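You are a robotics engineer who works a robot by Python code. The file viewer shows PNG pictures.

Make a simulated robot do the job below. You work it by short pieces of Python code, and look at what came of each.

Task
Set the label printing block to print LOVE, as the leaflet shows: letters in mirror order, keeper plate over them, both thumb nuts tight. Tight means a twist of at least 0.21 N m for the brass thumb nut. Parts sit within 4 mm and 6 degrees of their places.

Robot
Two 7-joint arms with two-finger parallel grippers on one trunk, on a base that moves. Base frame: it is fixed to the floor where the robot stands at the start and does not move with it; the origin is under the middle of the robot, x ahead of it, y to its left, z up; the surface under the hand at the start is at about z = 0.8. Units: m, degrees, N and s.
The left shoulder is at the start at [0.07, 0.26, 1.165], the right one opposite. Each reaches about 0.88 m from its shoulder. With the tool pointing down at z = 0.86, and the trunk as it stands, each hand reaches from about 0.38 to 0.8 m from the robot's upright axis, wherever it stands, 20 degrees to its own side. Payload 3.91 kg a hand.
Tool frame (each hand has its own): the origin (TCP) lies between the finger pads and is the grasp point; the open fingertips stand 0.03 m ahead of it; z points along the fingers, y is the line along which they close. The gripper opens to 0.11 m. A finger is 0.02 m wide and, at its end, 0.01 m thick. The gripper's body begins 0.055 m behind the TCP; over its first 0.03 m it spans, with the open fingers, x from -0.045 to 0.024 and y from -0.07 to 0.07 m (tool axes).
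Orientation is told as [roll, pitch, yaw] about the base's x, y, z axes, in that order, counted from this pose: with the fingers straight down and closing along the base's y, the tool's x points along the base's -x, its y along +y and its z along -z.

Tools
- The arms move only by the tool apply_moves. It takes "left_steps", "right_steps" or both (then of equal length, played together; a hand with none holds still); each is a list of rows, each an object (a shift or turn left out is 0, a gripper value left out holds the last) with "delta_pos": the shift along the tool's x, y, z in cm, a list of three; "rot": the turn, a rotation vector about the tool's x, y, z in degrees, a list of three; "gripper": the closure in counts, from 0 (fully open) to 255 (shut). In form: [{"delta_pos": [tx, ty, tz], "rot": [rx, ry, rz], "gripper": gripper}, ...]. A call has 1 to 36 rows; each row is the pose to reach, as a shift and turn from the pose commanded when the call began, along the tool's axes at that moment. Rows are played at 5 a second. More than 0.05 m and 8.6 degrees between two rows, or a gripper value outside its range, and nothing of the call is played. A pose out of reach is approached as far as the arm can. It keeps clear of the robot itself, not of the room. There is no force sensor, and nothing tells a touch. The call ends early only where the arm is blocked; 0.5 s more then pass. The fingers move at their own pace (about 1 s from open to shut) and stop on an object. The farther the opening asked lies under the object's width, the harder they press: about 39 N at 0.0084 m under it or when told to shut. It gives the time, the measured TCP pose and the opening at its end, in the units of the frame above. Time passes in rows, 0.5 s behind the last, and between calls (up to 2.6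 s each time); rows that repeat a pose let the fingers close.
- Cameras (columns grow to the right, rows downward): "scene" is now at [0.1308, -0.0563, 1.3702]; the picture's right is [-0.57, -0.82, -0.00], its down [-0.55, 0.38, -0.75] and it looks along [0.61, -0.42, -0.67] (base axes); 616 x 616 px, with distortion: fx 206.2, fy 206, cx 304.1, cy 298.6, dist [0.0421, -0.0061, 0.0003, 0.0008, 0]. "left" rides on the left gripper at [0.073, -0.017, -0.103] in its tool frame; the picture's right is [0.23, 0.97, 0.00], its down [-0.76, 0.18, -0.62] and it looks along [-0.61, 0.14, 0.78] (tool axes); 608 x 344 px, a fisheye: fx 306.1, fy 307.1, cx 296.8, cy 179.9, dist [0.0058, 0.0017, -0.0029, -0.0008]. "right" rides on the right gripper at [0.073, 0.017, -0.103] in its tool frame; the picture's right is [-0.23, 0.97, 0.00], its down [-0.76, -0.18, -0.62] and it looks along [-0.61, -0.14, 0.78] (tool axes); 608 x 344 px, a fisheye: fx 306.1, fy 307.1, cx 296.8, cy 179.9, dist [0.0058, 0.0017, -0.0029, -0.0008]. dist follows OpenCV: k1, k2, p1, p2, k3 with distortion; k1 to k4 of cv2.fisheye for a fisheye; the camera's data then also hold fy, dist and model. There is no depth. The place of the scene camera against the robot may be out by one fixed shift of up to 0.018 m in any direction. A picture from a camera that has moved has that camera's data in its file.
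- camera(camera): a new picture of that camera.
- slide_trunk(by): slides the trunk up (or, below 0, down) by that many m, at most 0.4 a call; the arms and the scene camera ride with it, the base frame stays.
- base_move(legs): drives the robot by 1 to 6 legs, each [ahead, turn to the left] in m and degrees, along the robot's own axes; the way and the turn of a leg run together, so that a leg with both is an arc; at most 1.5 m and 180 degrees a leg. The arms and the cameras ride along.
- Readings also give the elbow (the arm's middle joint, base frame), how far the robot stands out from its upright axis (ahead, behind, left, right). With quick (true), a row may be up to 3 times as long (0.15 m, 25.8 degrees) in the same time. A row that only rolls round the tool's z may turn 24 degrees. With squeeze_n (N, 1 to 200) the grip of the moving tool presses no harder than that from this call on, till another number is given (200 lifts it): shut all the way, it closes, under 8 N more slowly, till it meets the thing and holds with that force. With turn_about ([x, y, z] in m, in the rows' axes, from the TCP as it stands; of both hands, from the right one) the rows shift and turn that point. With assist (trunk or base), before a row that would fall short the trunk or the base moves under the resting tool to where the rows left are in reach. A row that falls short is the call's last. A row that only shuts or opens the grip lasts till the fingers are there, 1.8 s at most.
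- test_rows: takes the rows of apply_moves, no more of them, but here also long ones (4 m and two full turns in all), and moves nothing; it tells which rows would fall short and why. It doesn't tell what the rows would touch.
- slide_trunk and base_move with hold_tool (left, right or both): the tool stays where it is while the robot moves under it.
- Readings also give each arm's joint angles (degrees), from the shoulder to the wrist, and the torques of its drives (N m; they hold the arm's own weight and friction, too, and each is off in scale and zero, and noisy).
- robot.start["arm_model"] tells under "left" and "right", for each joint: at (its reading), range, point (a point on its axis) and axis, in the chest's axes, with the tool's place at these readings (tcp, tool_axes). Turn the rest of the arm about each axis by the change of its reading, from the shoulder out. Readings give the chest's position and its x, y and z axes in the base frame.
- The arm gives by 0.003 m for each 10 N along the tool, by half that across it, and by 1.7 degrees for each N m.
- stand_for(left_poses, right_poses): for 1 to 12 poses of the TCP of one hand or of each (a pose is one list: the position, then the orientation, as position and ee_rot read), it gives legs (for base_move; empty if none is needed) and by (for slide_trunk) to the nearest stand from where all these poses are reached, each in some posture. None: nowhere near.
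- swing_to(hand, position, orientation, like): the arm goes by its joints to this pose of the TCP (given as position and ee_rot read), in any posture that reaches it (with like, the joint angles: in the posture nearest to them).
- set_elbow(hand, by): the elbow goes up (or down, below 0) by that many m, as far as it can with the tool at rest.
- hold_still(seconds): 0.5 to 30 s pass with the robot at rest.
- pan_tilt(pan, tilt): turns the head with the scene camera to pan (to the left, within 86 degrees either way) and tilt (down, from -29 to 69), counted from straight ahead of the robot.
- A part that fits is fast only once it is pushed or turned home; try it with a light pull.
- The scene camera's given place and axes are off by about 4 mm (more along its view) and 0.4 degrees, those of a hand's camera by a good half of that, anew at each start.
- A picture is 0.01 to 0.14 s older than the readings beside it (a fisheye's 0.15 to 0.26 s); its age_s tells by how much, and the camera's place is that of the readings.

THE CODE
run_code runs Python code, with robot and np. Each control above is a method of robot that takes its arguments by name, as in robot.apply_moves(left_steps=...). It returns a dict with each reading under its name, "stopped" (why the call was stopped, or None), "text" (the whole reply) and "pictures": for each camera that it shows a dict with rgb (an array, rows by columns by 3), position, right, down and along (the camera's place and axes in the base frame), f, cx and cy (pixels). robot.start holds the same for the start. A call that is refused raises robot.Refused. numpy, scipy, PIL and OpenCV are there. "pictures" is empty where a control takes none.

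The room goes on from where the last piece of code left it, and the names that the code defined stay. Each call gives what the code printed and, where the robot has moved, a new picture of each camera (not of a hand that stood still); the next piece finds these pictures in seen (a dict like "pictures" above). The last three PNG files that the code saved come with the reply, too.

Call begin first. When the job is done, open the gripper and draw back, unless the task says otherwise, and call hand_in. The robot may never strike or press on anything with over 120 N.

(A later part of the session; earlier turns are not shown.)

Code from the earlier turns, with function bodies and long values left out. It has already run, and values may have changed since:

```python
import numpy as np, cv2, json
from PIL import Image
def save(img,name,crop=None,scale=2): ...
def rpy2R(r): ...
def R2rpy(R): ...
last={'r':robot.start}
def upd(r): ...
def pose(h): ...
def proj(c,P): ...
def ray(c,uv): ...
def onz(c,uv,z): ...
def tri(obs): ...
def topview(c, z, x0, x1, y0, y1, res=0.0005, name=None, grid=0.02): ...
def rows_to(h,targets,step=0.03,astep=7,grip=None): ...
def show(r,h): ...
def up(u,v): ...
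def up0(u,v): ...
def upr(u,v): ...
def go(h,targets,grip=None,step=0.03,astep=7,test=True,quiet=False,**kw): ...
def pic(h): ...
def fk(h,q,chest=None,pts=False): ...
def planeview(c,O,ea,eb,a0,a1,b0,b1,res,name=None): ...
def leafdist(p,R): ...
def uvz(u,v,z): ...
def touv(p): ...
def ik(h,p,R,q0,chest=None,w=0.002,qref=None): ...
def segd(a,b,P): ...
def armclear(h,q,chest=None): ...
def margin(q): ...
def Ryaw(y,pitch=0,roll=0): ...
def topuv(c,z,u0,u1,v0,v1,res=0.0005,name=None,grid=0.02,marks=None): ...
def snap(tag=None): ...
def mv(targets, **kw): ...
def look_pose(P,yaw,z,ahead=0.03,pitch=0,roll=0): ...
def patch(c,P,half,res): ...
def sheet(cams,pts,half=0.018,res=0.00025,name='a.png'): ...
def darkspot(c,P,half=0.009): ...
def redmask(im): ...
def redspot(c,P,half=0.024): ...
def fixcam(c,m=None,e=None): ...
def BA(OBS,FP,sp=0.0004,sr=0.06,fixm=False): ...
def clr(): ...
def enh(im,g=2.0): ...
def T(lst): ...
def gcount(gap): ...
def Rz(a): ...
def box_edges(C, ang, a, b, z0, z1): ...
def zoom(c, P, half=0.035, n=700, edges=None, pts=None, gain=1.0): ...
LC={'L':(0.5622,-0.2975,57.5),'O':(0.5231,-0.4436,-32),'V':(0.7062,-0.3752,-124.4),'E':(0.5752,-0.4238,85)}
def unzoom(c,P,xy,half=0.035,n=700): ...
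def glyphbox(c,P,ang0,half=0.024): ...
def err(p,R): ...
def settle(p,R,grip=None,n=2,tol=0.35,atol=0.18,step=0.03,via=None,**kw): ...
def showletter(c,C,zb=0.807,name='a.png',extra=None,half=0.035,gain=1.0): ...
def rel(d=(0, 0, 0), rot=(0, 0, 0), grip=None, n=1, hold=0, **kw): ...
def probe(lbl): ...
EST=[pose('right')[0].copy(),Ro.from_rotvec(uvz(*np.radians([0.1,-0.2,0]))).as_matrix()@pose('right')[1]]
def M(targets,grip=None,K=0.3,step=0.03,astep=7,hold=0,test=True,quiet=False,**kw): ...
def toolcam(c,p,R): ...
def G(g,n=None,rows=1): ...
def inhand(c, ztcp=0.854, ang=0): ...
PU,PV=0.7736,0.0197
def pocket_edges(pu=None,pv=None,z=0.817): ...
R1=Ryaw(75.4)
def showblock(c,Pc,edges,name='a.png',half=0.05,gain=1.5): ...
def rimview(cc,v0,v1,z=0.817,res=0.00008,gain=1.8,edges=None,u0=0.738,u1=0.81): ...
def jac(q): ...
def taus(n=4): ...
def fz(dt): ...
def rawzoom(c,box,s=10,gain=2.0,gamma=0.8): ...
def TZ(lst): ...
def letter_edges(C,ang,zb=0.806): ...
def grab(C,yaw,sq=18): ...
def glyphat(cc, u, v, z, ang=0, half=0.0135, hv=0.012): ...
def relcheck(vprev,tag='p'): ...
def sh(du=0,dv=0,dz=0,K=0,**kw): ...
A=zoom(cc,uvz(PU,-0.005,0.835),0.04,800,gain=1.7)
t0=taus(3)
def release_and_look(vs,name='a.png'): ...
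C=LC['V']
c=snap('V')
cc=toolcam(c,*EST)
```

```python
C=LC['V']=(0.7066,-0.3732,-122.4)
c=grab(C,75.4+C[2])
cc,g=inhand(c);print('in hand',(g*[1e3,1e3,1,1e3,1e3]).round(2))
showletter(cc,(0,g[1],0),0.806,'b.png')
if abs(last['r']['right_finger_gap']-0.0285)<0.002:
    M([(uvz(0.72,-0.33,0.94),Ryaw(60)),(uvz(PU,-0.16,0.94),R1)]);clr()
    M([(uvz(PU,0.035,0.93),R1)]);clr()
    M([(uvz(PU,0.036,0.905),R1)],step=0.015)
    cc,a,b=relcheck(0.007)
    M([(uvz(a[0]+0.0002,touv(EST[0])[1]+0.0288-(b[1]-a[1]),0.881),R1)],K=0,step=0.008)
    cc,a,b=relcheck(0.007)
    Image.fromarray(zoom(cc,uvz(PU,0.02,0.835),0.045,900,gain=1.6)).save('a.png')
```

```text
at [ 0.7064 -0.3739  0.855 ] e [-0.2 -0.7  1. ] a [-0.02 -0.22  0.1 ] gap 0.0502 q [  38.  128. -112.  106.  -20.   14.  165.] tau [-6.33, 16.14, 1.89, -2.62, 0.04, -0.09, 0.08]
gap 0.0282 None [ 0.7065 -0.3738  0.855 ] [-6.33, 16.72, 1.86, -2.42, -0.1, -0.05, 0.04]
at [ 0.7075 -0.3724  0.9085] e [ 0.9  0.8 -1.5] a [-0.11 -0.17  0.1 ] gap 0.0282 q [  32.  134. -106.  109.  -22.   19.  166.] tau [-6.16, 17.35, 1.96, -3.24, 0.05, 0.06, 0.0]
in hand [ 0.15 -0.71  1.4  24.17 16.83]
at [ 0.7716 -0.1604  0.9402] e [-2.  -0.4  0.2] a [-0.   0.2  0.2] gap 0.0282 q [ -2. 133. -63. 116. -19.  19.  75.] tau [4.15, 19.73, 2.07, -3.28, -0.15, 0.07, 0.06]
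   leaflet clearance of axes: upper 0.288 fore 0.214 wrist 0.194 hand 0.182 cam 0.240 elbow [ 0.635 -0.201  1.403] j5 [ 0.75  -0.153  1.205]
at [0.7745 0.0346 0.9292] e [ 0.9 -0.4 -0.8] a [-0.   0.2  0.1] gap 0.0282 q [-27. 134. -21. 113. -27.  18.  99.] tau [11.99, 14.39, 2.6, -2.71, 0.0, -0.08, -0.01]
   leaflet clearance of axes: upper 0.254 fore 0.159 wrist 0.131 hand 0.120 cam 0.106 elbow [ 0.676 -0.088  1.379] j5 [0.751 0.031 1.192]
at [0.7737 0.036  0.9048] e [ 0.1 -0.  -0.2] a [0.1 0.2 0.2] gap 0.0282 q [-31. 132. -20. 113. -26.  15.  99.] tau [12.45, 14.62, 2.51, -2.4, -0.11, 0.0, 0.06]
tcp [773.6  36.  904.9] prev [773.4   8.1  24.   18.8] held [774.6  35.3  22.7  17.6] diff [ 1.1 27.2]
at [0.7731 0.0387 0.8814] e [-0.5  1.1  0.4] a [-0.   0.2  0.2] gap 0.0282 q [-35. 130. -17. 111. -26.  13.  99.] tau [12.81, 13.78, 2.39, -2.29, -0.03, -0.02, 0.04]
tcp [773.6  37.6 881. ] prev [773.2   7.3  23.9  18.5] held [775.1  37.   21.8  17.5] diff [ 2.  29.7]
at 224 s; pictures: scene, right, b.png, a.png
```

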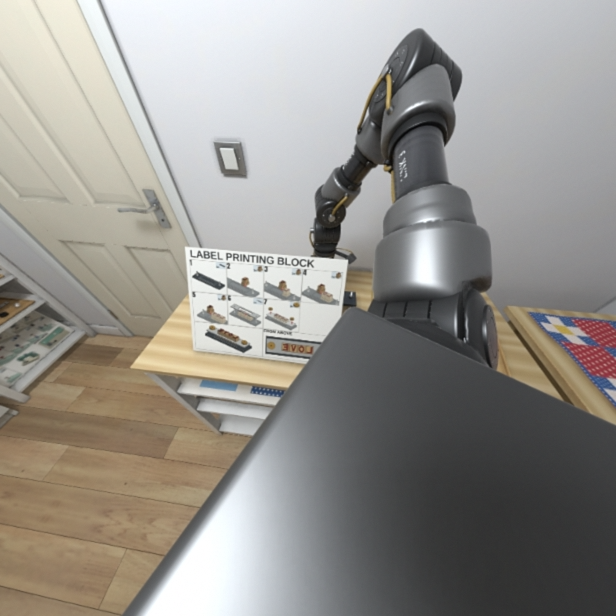

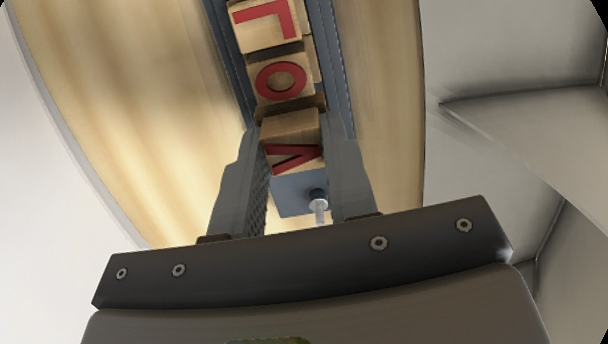

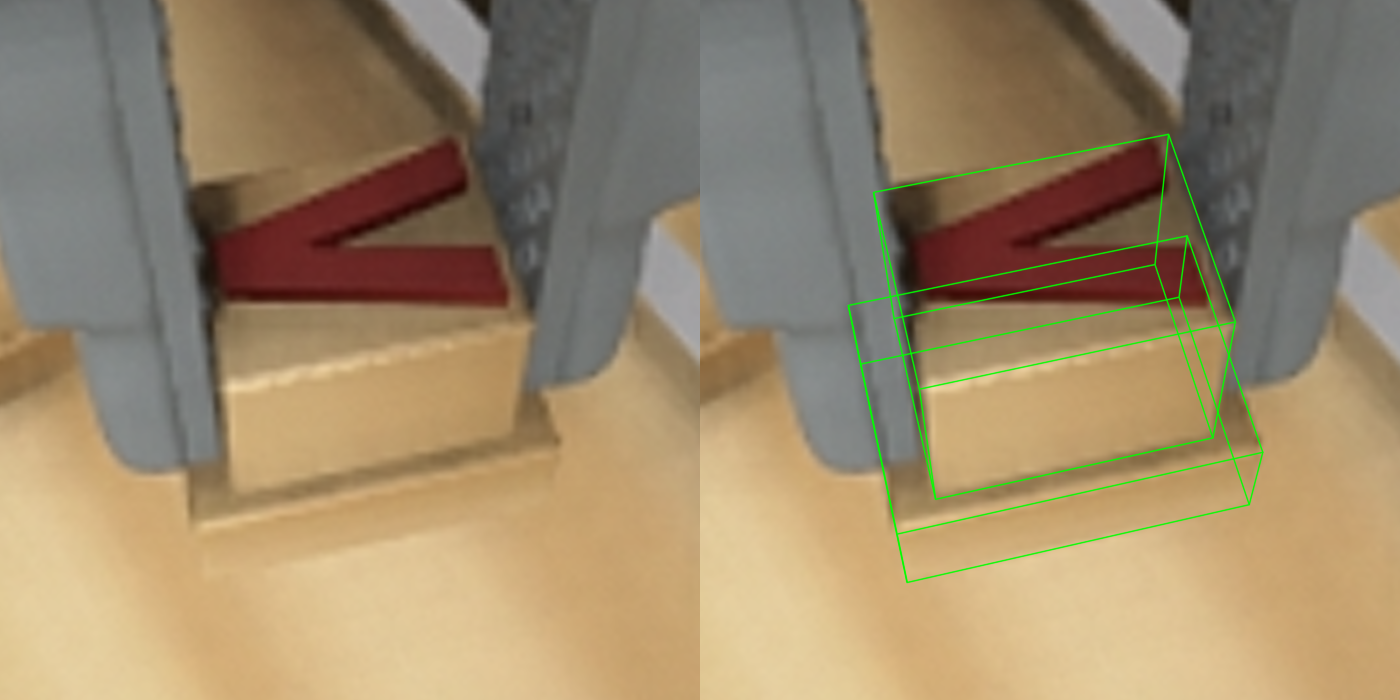

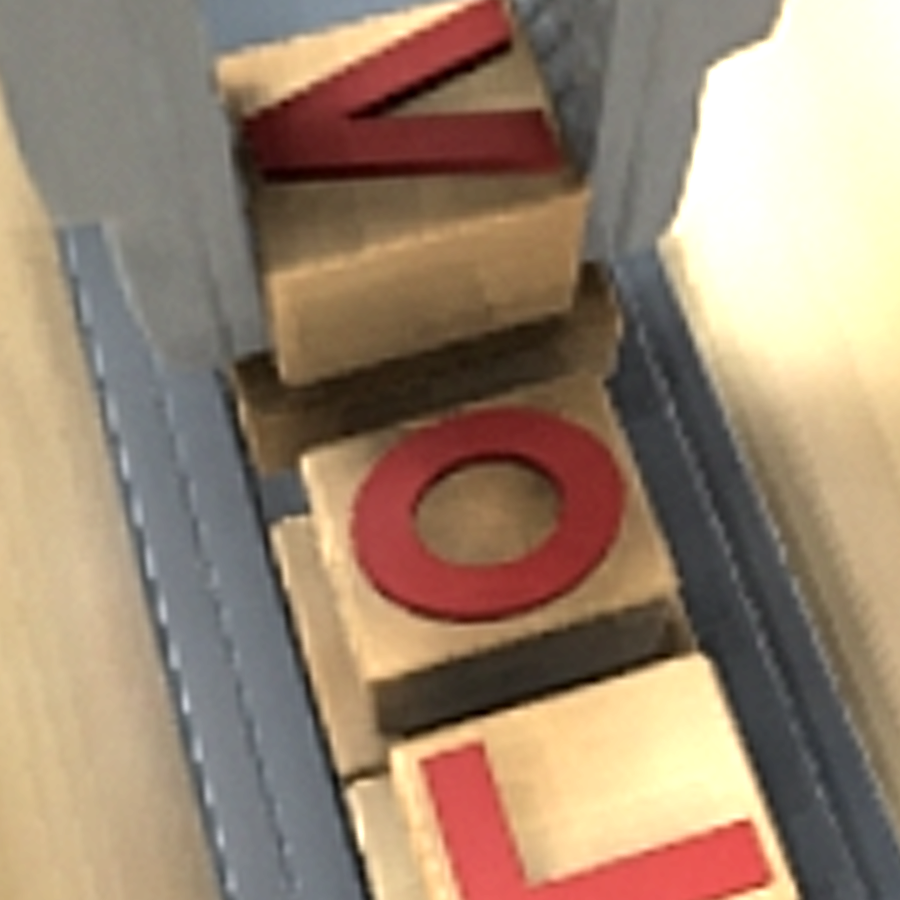

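```python
sh(0.2,0,-10,step=0.004)
cc,a,b=relcheck(0.007)
sh(np.clip(a[0]*1e3+0.5-touv(EST[0])[0]*1e3,-0.6,0.6),28.2-(b[1]-a[1])*1e3,-1.5)
cc,a,b=relcheck(0.007)
A=zoom(cc,uvz(PU,0.02,0.835),0.04,800,gain=1.7)
t0=taus(3)
for i in range(4):
    sh(0,0,-2.0);t=taus(2);f=fz(t-t0);print('   Fz',f.round(1))
    cc,a,b=relcheck(0.007)
    if f>2.5: break
Image.fromarray(np.hstack([A,zoom(cc,uvz(PU,0.02,0.835),0.04,800,gain=1.7)])).save('a.png')
```

```text
at [0.7753 0.0384 0.8715] e [1.4 0.8 0.5] a [-0.   0.1  0.2] gap 0.0282 q [-37. 130. -16. 111. -26.  12.  99.] tau [12.99, 13.18, 2.82, -2.19, 0.02, -0.08, -0.02]
tcp [773.8  37.6 871. ] prev [772.7   6.7  23.9  18.7] held [775.4  37.   21.4  17.5] diff [ 2.8 30.3]
at [0.773  0.0386 0.8701] e [-0.2  3.1  0.6] a [0.1 0.2 0.2] gap 0.0282 q [-37. 130. -16. 111. -26.  12.  99.] tau [12.05, 13.04, 2.34, -1.88, -0.03, -0.12, -0.01]
tcp [773.2  35.5 869.5] prev [773.1   6.1  24.1  18.6] held [774.8  34.9  21.5  17.3] diff [ 1.7 28.8]
at [0.7739 0.0361 0.8668] e [ 0.6  0.6 -0.7] a [-0.   0.2  0.2] gap 0.0282 q [-37. 129. -16. 111. -25.  12.  99.] tau [12.43, 12.97, 2.63, -2.12, 0.02, -0.08, 0.01]
   Fz 0.2
tcp [773.2  35.5 867.5] prev [772.9   6.2  24.   18.7] held [774.9  34.9  21.5  17.3] diff [ 1.9 28.8]
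at [0.7745 0.0355 0.8662] e [ 1.2 -0.   0.7] a [0.1 0.2 0.2] gap 0.0282 q [-38. 129. -16. 111. -25.  12.  99.] tau [12.0, 13.53, 2.58, -2.17, -0.08, -0.02, 0.05]
   Fz 1.3
tcp [773.2  35.5 865.5] prev [773.4   7.1  24.1  18.8] held [774.9  34.9  21.5  17.4] diff [ 1.5 27.8]
at [0.7728 0.0362 0.8642] e [-0.4  0.7  0.7] a [-0.   0.2  0.2] gap 0.0282 q [-38. 129. -16. 111. -25.  12.  99.] tau [13.04, 12.84, 2.35, -2.35, 0.01, -0.04, -0.01]
   Fz -0.6
tcp [773.2  35.5 863.5] prev [773.1   6.7  24.1  18.7] held [774.2  34.8  22.6  17.4] diff [ 1.1 28.1]
at [0.7728 0.0362 0.8639] e [-0.4  0.7  2.4] a [0.1 0.1 0.2] gap 0.0282 q [-38. 129. -16. 111. -25.  11.  99.] tau [11.49, 12.26, 2.6, -1.92, -0.03, -0.15, 0.04]
   Fz 2.7
tcp [773.2  35.5 861.5] prev [772.8   6.   23.7  18.5] held [774.9  35.4  21.2  16.4] diff [ 2.2 29.4]
at 236 s; pictures: scene, right, a.png
```

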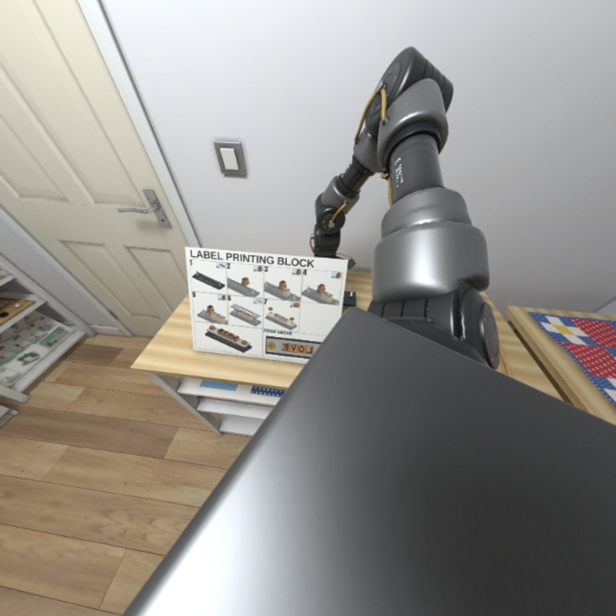

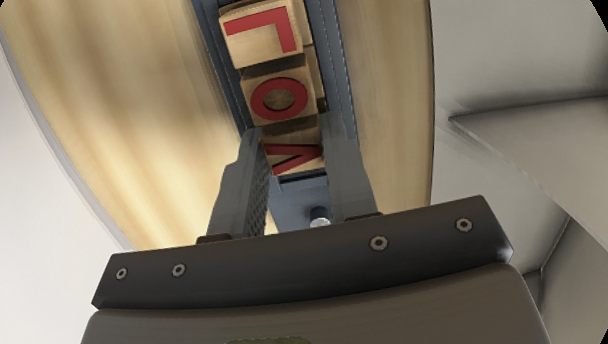

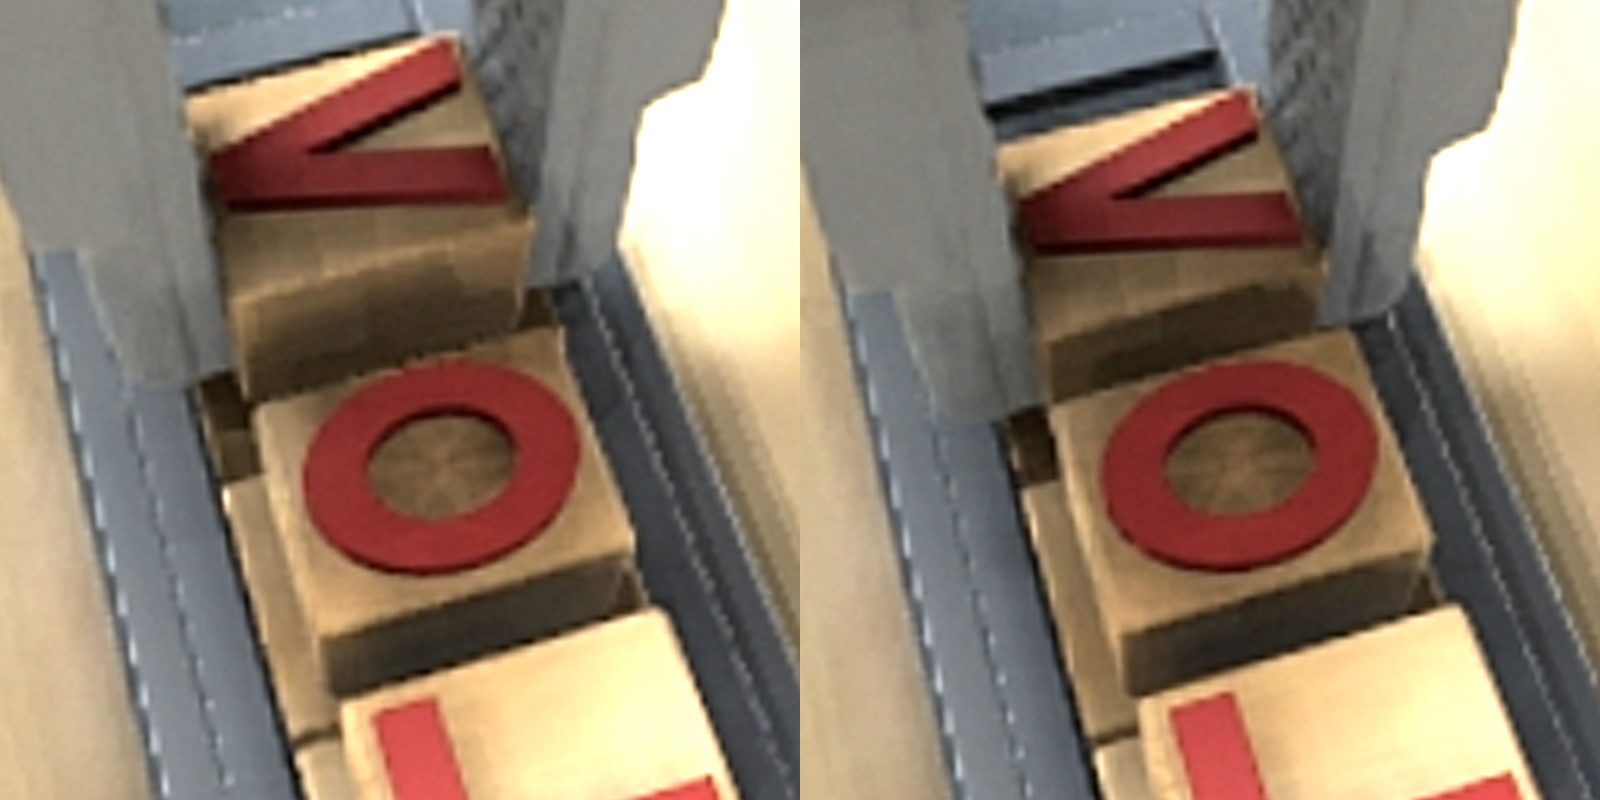

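```python
sh(0,0,2.8)
sh(0,-2.4,0)
cc,a,b=relcheck(0.005)
sh(0,0,-1.0)
cc=release_and_look([-0.022,0.006,0.033])
Image.fromarray(rimview(cc,-0.05,0.09,z=0.851,res=0.0001,gain=1.4)).save('a.png')
Image.fromarray(rimview(cc,-0.05,0.09,z=0.818,res=0.0001,gain=1.4)).save('b.png')
print(touv(cc['position']))
```

```text
at [0.7742 0.0372 0.8655] e [1.  1.7 1.2] a [-0.   0.1  0.1] gap 0.0282 q [-38. 129. -16. 111. -25.  12.  99.] tau [11.96, 14.12, 2.63, -2.08, -0.09, -0.04, 0.06]
at [0.7746 0.0348 0.8645] e [1.4 1.7 0.2] a [0.1 0.2 0.2] gap 0.0282 q [-38. 129. -16. 111. -25.  12.  99.] tau [12.56, 13.23, 2.62, -2.15, -0.02, -0.1, 0.04]
tcp [773.2  33.1 864.3] prev [772.5   5.5  24.1  18.8] held [774.7  32.6  21.6  17.2] diff [ 2.3 27.1]
at [0.7751 0.0342 0.8643] e [1.9 1.1 1. ] a [-0.   0.2  0.2] gap 0.0282 q [-38. 129. -16. 111. -25.  12.  98.] tau [12.49, 13.13, 2.63, -2.18, -0.06, -0.06, 0.01]
gap 0.0422 None [0.7735 0.0336 0.8647] [11.92, 13.82, 2.81, -2.39, -0.01, 0.08, 0.02]
at [0.7731 0.0332 0.9021] e [-0.1  0.1  2.1] a [0.1 0.2 0.2] gap 0.0422 q [-31. 132. -20. 113. -26.  15.  99.] tau [11.26, 14.46, 3.03, -2.73, -0.16, 0.06, 0.01]
-0.022 [773.6 -21.8  24.3  17.9]
0.006 [773.6   6.1  23.8  18.5]
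0.033 [774.3  33.6  24.1  16.4]
[ 0.75428331 -0.04511968  1.00735442]
at 241 s; pictures: scene, right, a.png, b.png
```

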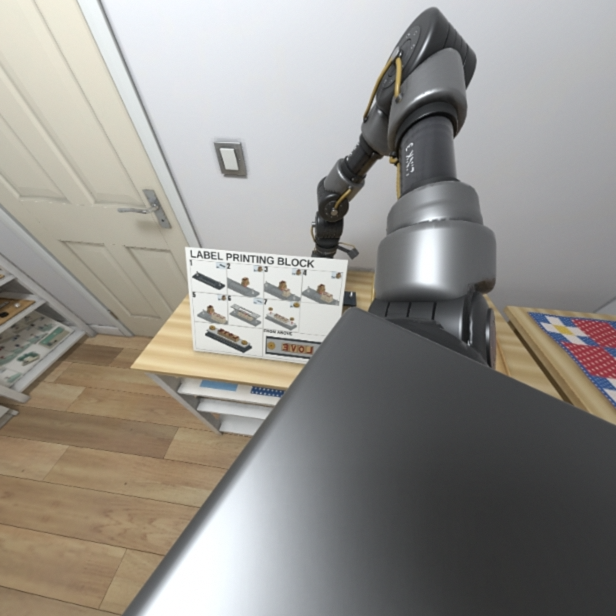

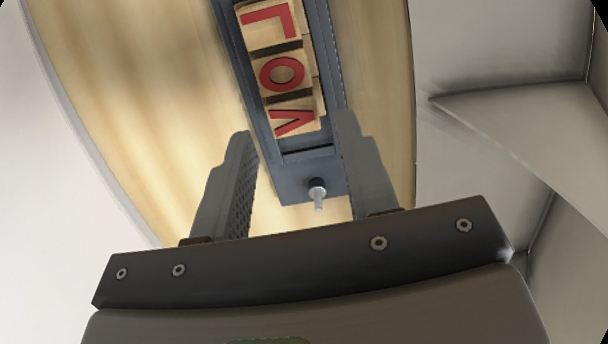

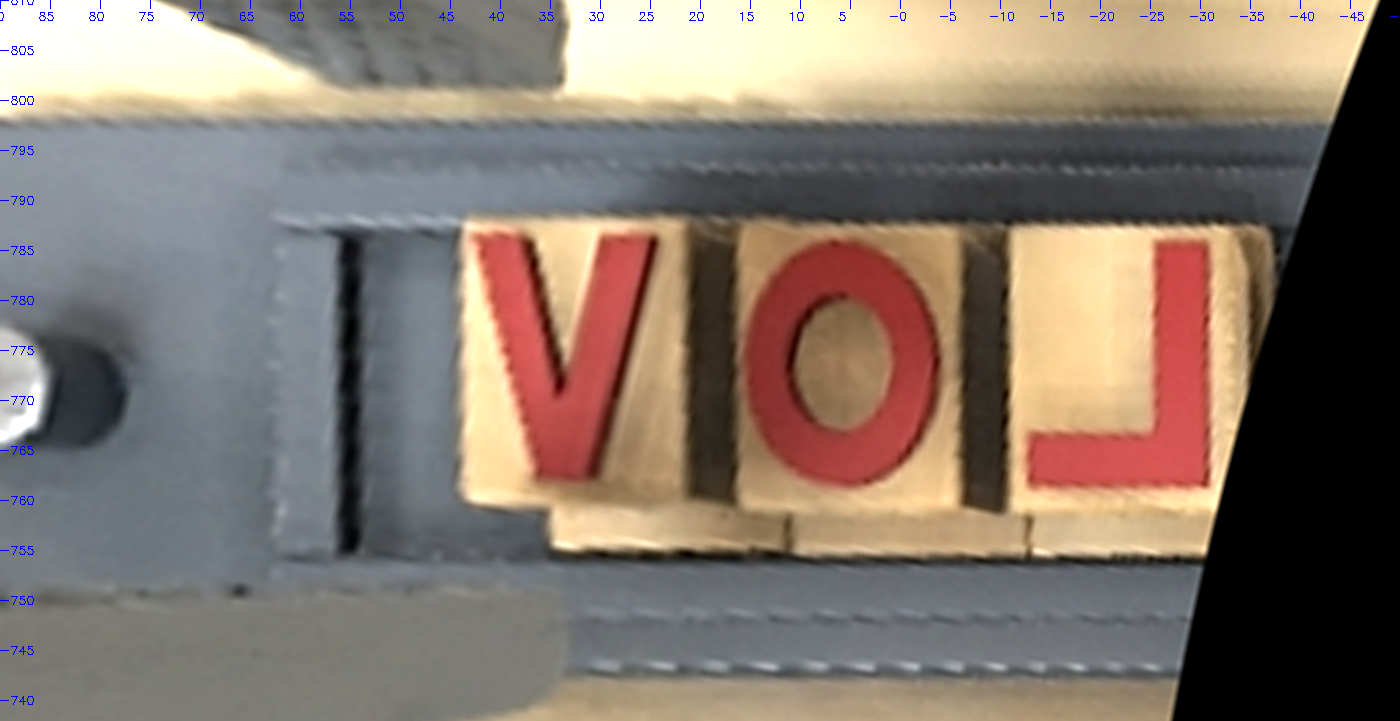

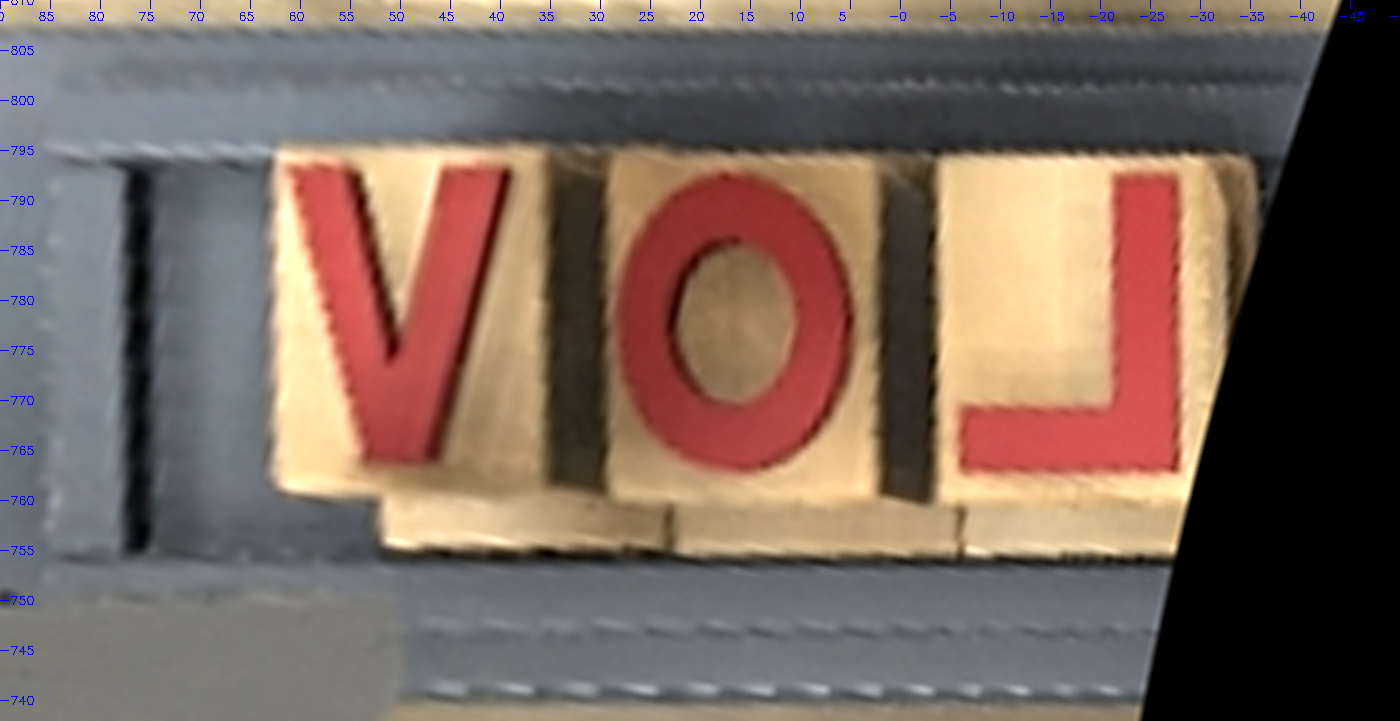

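```python
M([(uvz(0.775,0.03,0.93),R1),(uvz(0.775,-0.2,0.94),R1)])
C=LC['E']
M([(uvz(C[0],C[1],0.93),Ryaw(75.4+C[2]))],grip=gcount(0.05))
M([(uvz(C[0],C[1],0.905),Ryaw(75.4+C[2]))])
M([(uvz(C[0],C[1],0.882),Ryaw(75.4+C[2]))],step=0.015)
c=snap('E');cc=toolcam(c,*EST);g=glyphbox(cc,uvz(C[0],C[1],0.8425),C[2]);print(g.round(4))
showletter(cc,C,0.806)
```

```text
at [ 0.7771 -0.2009  0.9418] e [ 2.1 -0.9  1.8] a [0.1 0.2 0.2] gap 0.0422 q [  2. 133. -70. 113. -18.  21.  70.] tau [1.68, 20.12, 1.96, -3.38, -0.13, -0.07, 0.06]
at [ 0.5751 -0.4212  0.9289] e [ 0.4  2.2 -1.1] a [-0.05 -0.4  -0.1 ] gap 0.0501 q [  23.  140. -132.  120.    6.   14.  -50.] tau [-9.46, 14.88, -0.93, -2.64, -0.08, 0.02, 0.09]
at [ 0.5753 -0.4209  0.9037] e [ 0.6  2.5 -1.3] a [-0.02 -0.2   0.  ] gap 0.0501 q [  26.  137. -133.  120.    6.   11.  -50.] tau [-9.55, 15.93, -1.08, -1.96, -0.1, -0.14, 0.09]
at [ 0.5751 -0.4208  0.8824] e [0.4 2.6 0.4] a [-0.04 -0.3   0.  ] gap 0.0501 q [  30.  135. -136.  119.    6.    9.  -50.] tau [-10.05, 15.67, -1.15, -1.83, 0.0, -0.13, 0.04]
[ 0.5751 -0.4237 83.2     0.0242  0.0182]
at 248 s; pictures: scene, right, a.png
```

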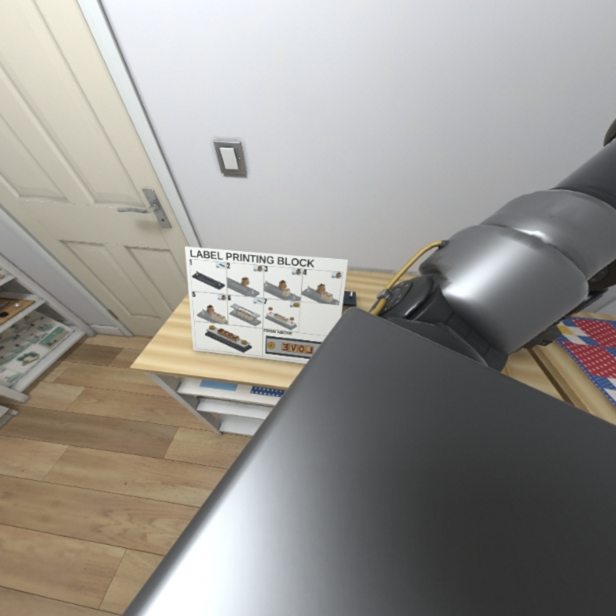

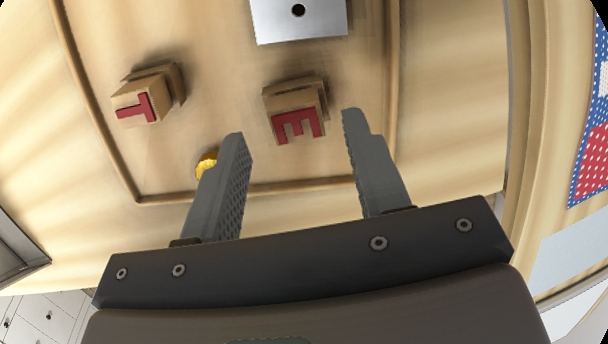

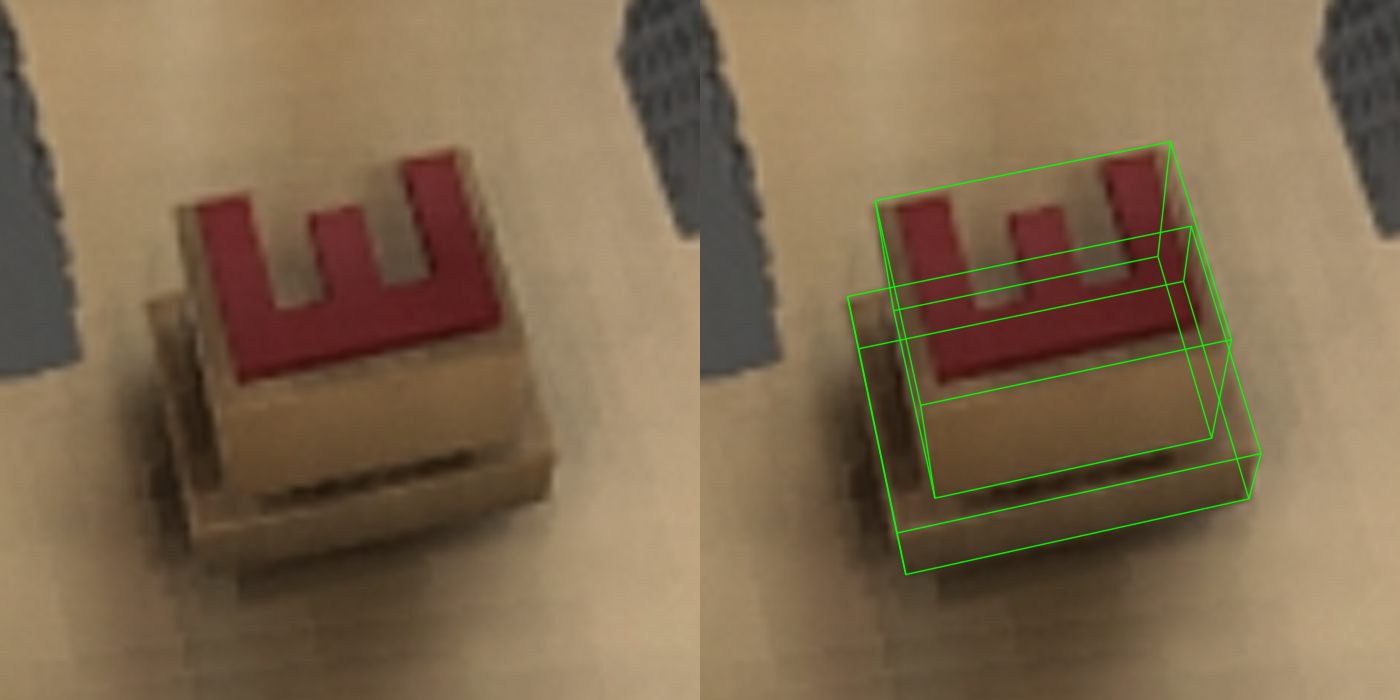

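```python
C=LC['E']=(0.5750,-0.4236,83.0)
c=grab(C,75.4+C[2])
cc,g=inhand(c);print('in hand',(g*[1e3,1e3,1,1e3,1e3]).round(2))
showletter(cc,(0,g[1],0),0.806,'b.png')
if abs(last['r']['right_finger_gap']-0.0285)<0.002:
    M([(uvz(0.62,-0.37,0.94),Ryaw(130)),(uvz(0.72,-0.25,0.94),R1),(uvz(PU,-0.16,0.94),R1)]);clr()
    M([(uvz(PU,0.062,0.93),R1)]);clr()
    M([(uvz(PU,0.0625,0.905),R1)],step=0.015)
    cc,a,b=relcheck(0.034)
    M([(uvz(a[0]-0.0002,touv(EST[0])[1]+0.0283-(b[1]-a[1]),0.881),R1)],K=0,step=0.008)
    cc,a,b=relcheck(0.034);clr()
    Image.fromarray(zoom(cc,uvz(PU,0.05,0.835),0.045,900,gain=1.6)).save('a.png')
```

```text
at [ 0.5742 -0.4247  0.8537] e [-0.8 -1.1 -0.3] a [-0.17  0.22 -0.2 ] gap 0.0501 q [  34.  131. -139.  117.    6.    7.  -49.] tau [-10.23, 14.47, -0.99, -1.99, -0.14, 0.05, 0.08]
gap 0.0282 None [ 0.574  -0.4247  0.8542] [-9.29, 15.16, -1.38, -1.83, 0.0, -0.04, 0.04]
at [ 0.5726 -0.4237  0.91  ] e [-2.4 -0.1  0. ] a [-0.11 -0.09 -0.2 ] gap 0.0282 q [  26.  138. -134.  120.    6.   12.  -50.] tau [-8.84, 14.93, -1.39, -2.54, -0.02, 0.03, 0.02]
in hand [-0.06 -0.39 -0.8  23.77 18.37]
at [ 0.7715 -0.1596  0.9394] e [-2.1  0.4 -0.6] a [0.2 0.  0.2] gap 0.0282 q [ -2. 133. -63. 116. -18.  18.  75.] tau [4.16, 18.92, 1.52, -3.11, 0.02, -0.09, -0.02]
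   leaflet clearance of axes: upper 0.288 fore 0.212 wrist 0.192 hand 0.180 cam 0.239 elbow [ 0.634 -0.2    1.403] j5 [ 0.748 -0.153  1.204]
at [0.7742 0.0611 0.932 ] e [ 0.6 -0.9  2. ] a [0.3 0.  0.2] gap 0.0282 q [-29. 134. -16. 112. -30.  19. 101.] tau [12.91, 13.65, 2.67, -2.85, 0.04, -0.12, 0.01]
   leaflet clearance of axes: upper 0.253 fore 0.160 wrist 0.130 hand 0.118 cam 0.101 elbow [ 0.677 -0.078  1.376] j5 [0.747 0.054 1.196]
at [0.7729 0.0619 0.9061] e [-0.7 -0.6  1.1] a [0.3 0.  0.2] gap 0.0282 q [-34. 132. -14. 111. -29.  16. 101.] tau [13.48, 13.64, 2.73, -2.35, -0.03, -0.1, 0.04]
tcp [773.4  62.3 905.3] prev [774.7  34.4  24.1  16.5] held [773.8  62.1  24.4  18.9] diff [-1.  27.7]
at [0.7756 0.0617 0.8808] e [ 1.1 -1.2 -0.2] a [0.3 0.  0.2] gap 0.0282 q [-38. 131. -12. 110. -28.  14. 101.] tau [12.91, 12.64, 3.29, -2.62, 0.03, -0.02, -0.02]
tcp [774.5  62.9 881. ] prev [774.2  34.2  24.1  16.7] held [774.9  62.7  24.5  19. ] diff [ 0.7 28.6]
   leaflet clearance of axes: upper 0.228 fore 0.128 wrist 0.117 hand 0.119 cam 0.123 elbow [ 0.699 -0.065  1.337] j5 [0.755 0.058 1.146]
at 264 s; pictures: scene, right, b.png, a.png
```

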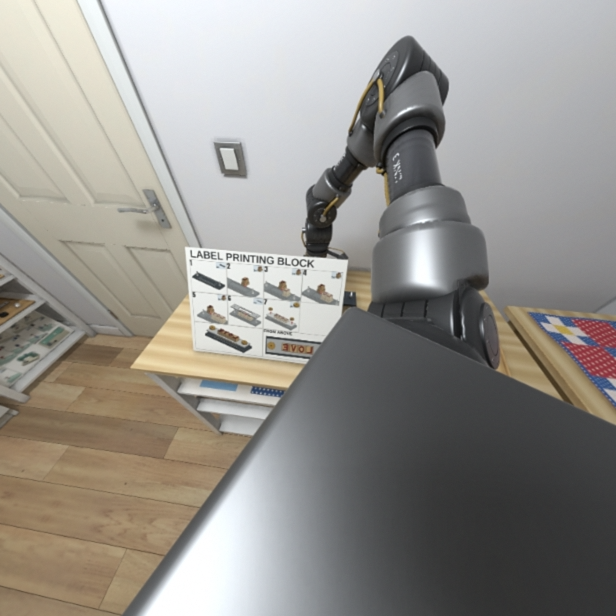

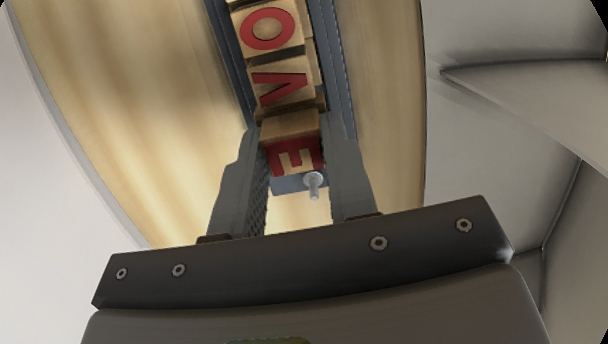

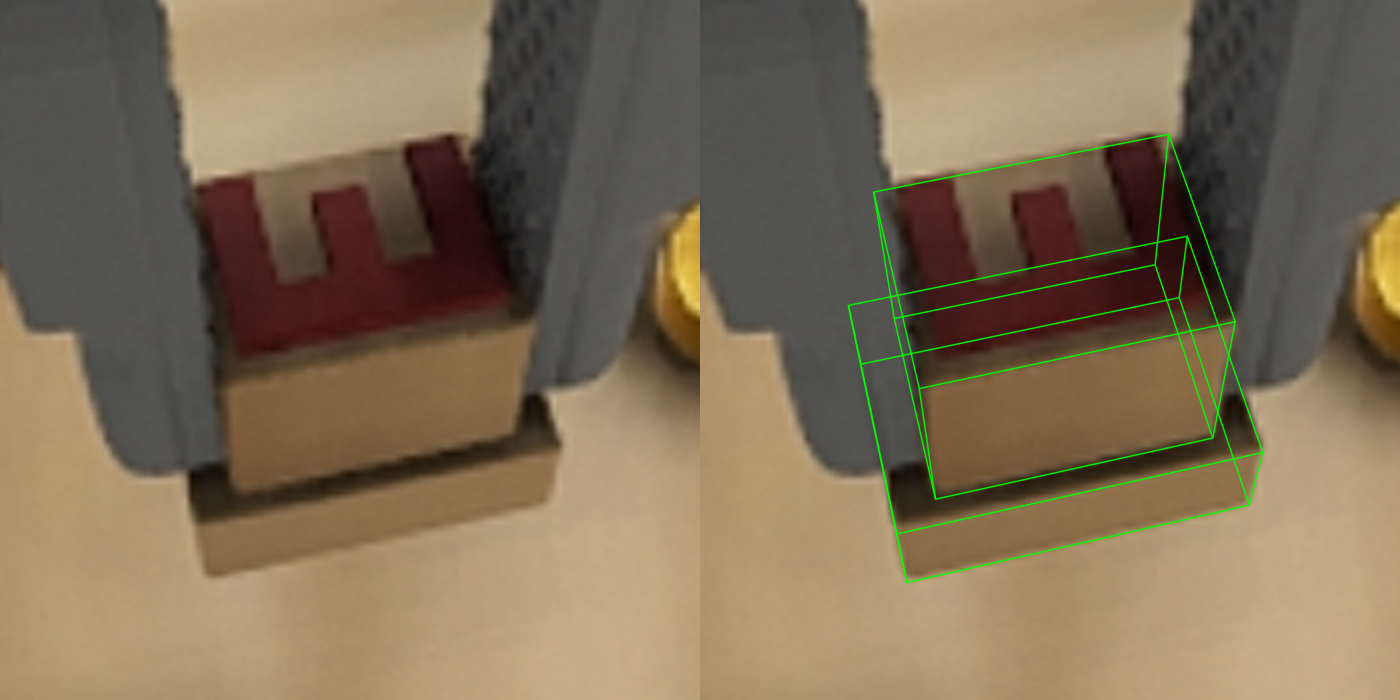

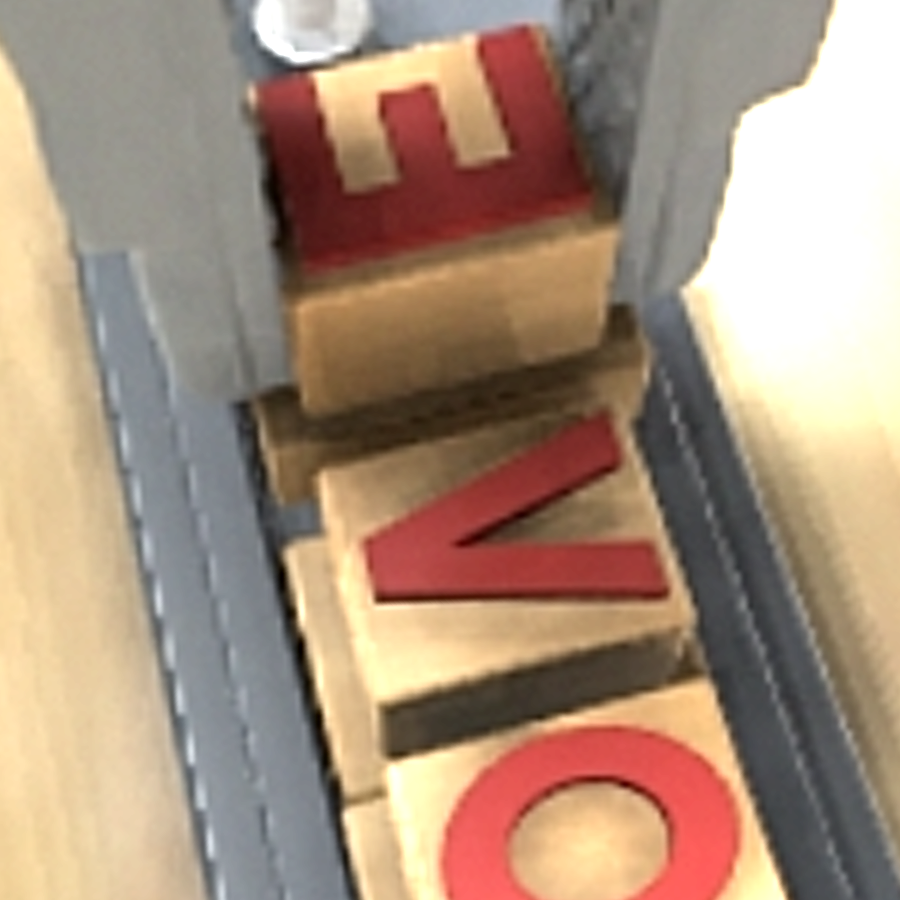

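```python
t0=taus(2)
sh(-0.5,0,-4,step=0.004);print('   Fz',fz(taus(2)-t0).round(1))
cc,a,b=relcheck(0.034)
sh(0,0,-6,step=0.003);f=fz(taus(2)-t0);print('   Fz',f.round(1))
cc,a,b=relcheck(0.034)
A=zoom(cc,uvz(PU,0.05,0.835),0.04,800,gain=1.7)
if f<3:
    sh(np.clip(a[0]*1e3-0.2-touv(EST[0])[0]*1e3,-0.6,0.6),28.2-(b[1]-a[1])*1e3,-1.5)
    cc,a,b=relcheck(0.034)
    t0=taus(3)
    for i in range(4):
        sh(0,0,-2.0);t=taus(2);f=fz(t-t0);print('   Fz',f.round(1))
        cc,a,b=relcheck(0.034)
        if f>2.5: break
Image.fromarray(np.hstack([A,zoom(cc,uvz(PU,0.05,0.835),0.04,800,gain=1.7)])).save('a.png')
```

```text
at [0.7739 0.0622 0.8772] e [-0.1 -0.7  0.2] a [0.3 0.  0.2] gap 0.0282 q [-39. 131. -12. 110. -28.  13. 101.] tau [13.26, 12.55, 3.31, -2.08, -0.01, -0.11, 0.06]
   Fz 0.1
tcp [774.   62.9 877. ] prev [774.5  34.3  24.2  16.7] held [774.4  62.7  24.4  19. ] diff [-0.1 28.5]
at [0.774  0.0629 0.8695] e [ 0.   0.  -1.5] a [0.2 0.  0.2] gap 0.0282 q [-40. 130. -11. 109. -27.  13. 101.] tau [13.93, 12.13, 2.98, -2.47, 0.0, -0.08, 0.03]
   Fz 0.2
tcp [774.   62.9 871. ] prev [774.4  34.4  24.4  16.9] held [774.4  62.7  24.5  18.8] diff [-0.  28.4]
at [0.7744 0.062  0.8686] e [ 0.2 -0.8 -0.9] a [0.2 0.  0.2] gap 0.0282 q [-40. 130. -11. 109. -27.  13. 101.] tau [13.55, 12.22, 3.11, -2.44, 0.03, -0.1, 0.0]
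tcp [774.2  62.8 869.5] prev [774.4  34.2  24.3  16.9] held [774.7  62.6  24.3  18.9] diff [ 0.3 28.4]
at [0.7742 0.0638 0.866 ] e [-0.   1.1 -1.5] a [0.2 0.  0.2] gap 0.0282 q [-41. 130. -11. 109. -27.  12. 101.] tau [13.21, 12.05, 3.06, -2.37, 0.0, 0.05, 0.03]
   Fz 0.6
tcp [774.2  62.8 867.5] prev [774.5  34.1  24.3  16.6] held [774.7  62.6  24.3  18.8] diff [ 0.2 28.5]
at [0.7748 0.0636 0.8648] e [ 0.6  0.8 -0.7] a [0.2 0.  0.2] gap 0.0282 q [-41. 130. -10. 109. -27.  12. 101.] tau [13.19, 12.01, 3.14, -2.36, 0.01, -0.09, 0.01]
   Fz 1.2
tcp [774.2  62.8 865.5] prev [775.1  34.3  24.5  16.7] held [774.7  62.6  24.3  18.7] diff [-0.4 28.4]
at [0.7738 0.063  0.8634] e [-0.4  0.2 -0.1] a [0.2 0.  0.2] gap 0.0282 q [-42. 130. -10. 109. -27.  12. 101.] tau [13.68, 12.56, 2.86, -2.57, -0.11, 0.06, 0.06]
   Fz 0.3
tcp [774.2  62.8 863.5] prev [774.9  34.2  24.3  16.9] held [774.7  62.7  24.3  18.6] diff [-0.2 28.6]
at [0.7738 0.0631 0.8633] e [-0.4  0.3  1.8] a [0.2 0.  0.2] gap 0.0282 q [-42. 130. -10. 109. -27.  12. 101.] tau [11.34, 11.28, 2.64, -2.11, 0.09, 0.04, 0.02]
   Fz 4.8
tcp [774.2  62.8 861.5] prev [774.5  33.3  24.   16.5] held [774.6  62.7  24.2  18.7] diff [ 0.1 29.4]
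at 280 s; pictures: scene, right, a.png
```

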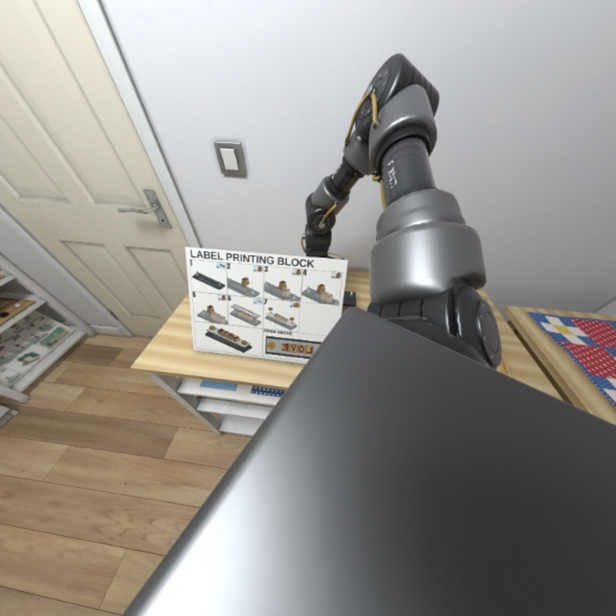

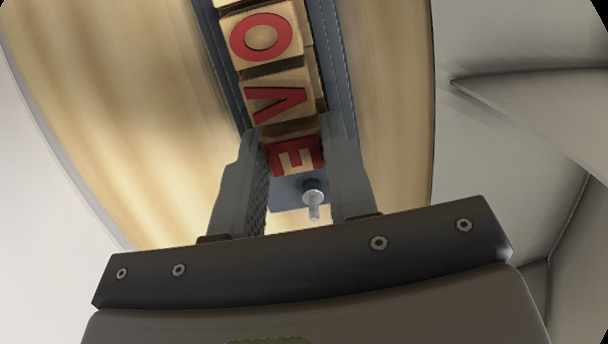

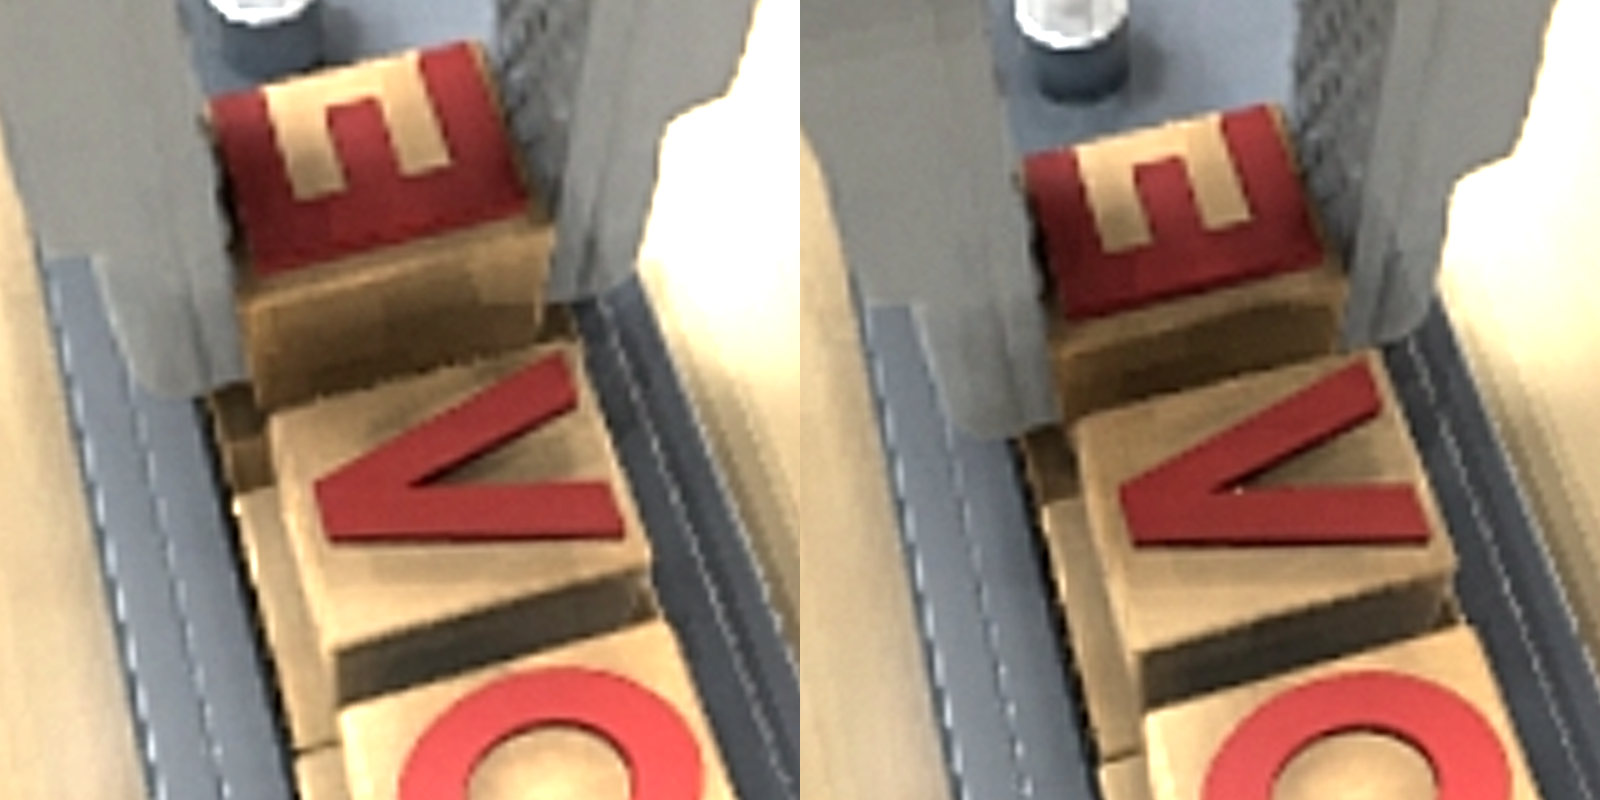

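```python
sh(0,0,1.5,quiet=True)
cc=release_and_look([0.006,0.034,0.062])
M([(uvz(0.775,0.02,0.915),R1)],grip=0)
M([(uvz(0.78,0.02,0.915),Ryaw(152))])
c=snap('row');cc=toolcam(c,*EST);ROW=cc
for v in[-0.022,0.006,0.034,0.062]: print((glyphat(cc,0.774,v,0.851)*1e3).round(1))
Image.fromarray(rimview(cc,-0.1,0.14,z=0.851,res=0.00015,gain=1.2,u0=0.735,u1=0.83)).save('a.png')
Image.fromarray(zoom(cc,uvz(PU,0.02,0.83),0.075,1400,gain=1.3)[350:1050]).save('b.png')
```

```text
gap 0.0422 None [0.7741 0.0632 0.8632] [13.58, 12.16, 2.88, -2.26, -0.05, -0.03, 0.04]
at [0.7744 0.062  0.8991] e [ 0.2 -0.8 -0.9] a [ 0.1 -0.  -0.3] gap 0.0422 q [-35. 132. -14. 110. -28.  16. 102.] tau [13.38, 13.37, 2.65, -2.63, -0.14, 0.04, 0.02]
0.006 [773.7   6.5  24.   18.5]
0.034 [774.2  34.3  24.1  16. ]
0.062 [773.9  63.6  24.4  17.7]
at [0.7731 0.0219 0.9154] e [-1.9  1.9  0.4] a [-0.3 -0.1  0.1] gap 0.1102 q [-26. 131. -21. 114. -30.  16.  97.] tau [11.58, 14.58, 2.65, -2.69, -0.07, -0.04, 0.03]
at [0.781  0.02   0.9149] e [ 1.   0.  -0.1] a [-0.12 -0.07 -0.  ] gap 0.1102 q [-29. 134. -25. 112. -23.  17.  21.] tau [11.79, 15.17, 2.08, -2.91, -0.06, 0.0, 0.05]
[772.3 -21.6  24.1  17.2]
[772.4   6.   23.9  17.9]
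[773.2  34.   24.2  15.8]
[773.1  63.1  24.5  18. ]
at 288 s; pictures: scene, right, a.png, b.png
```

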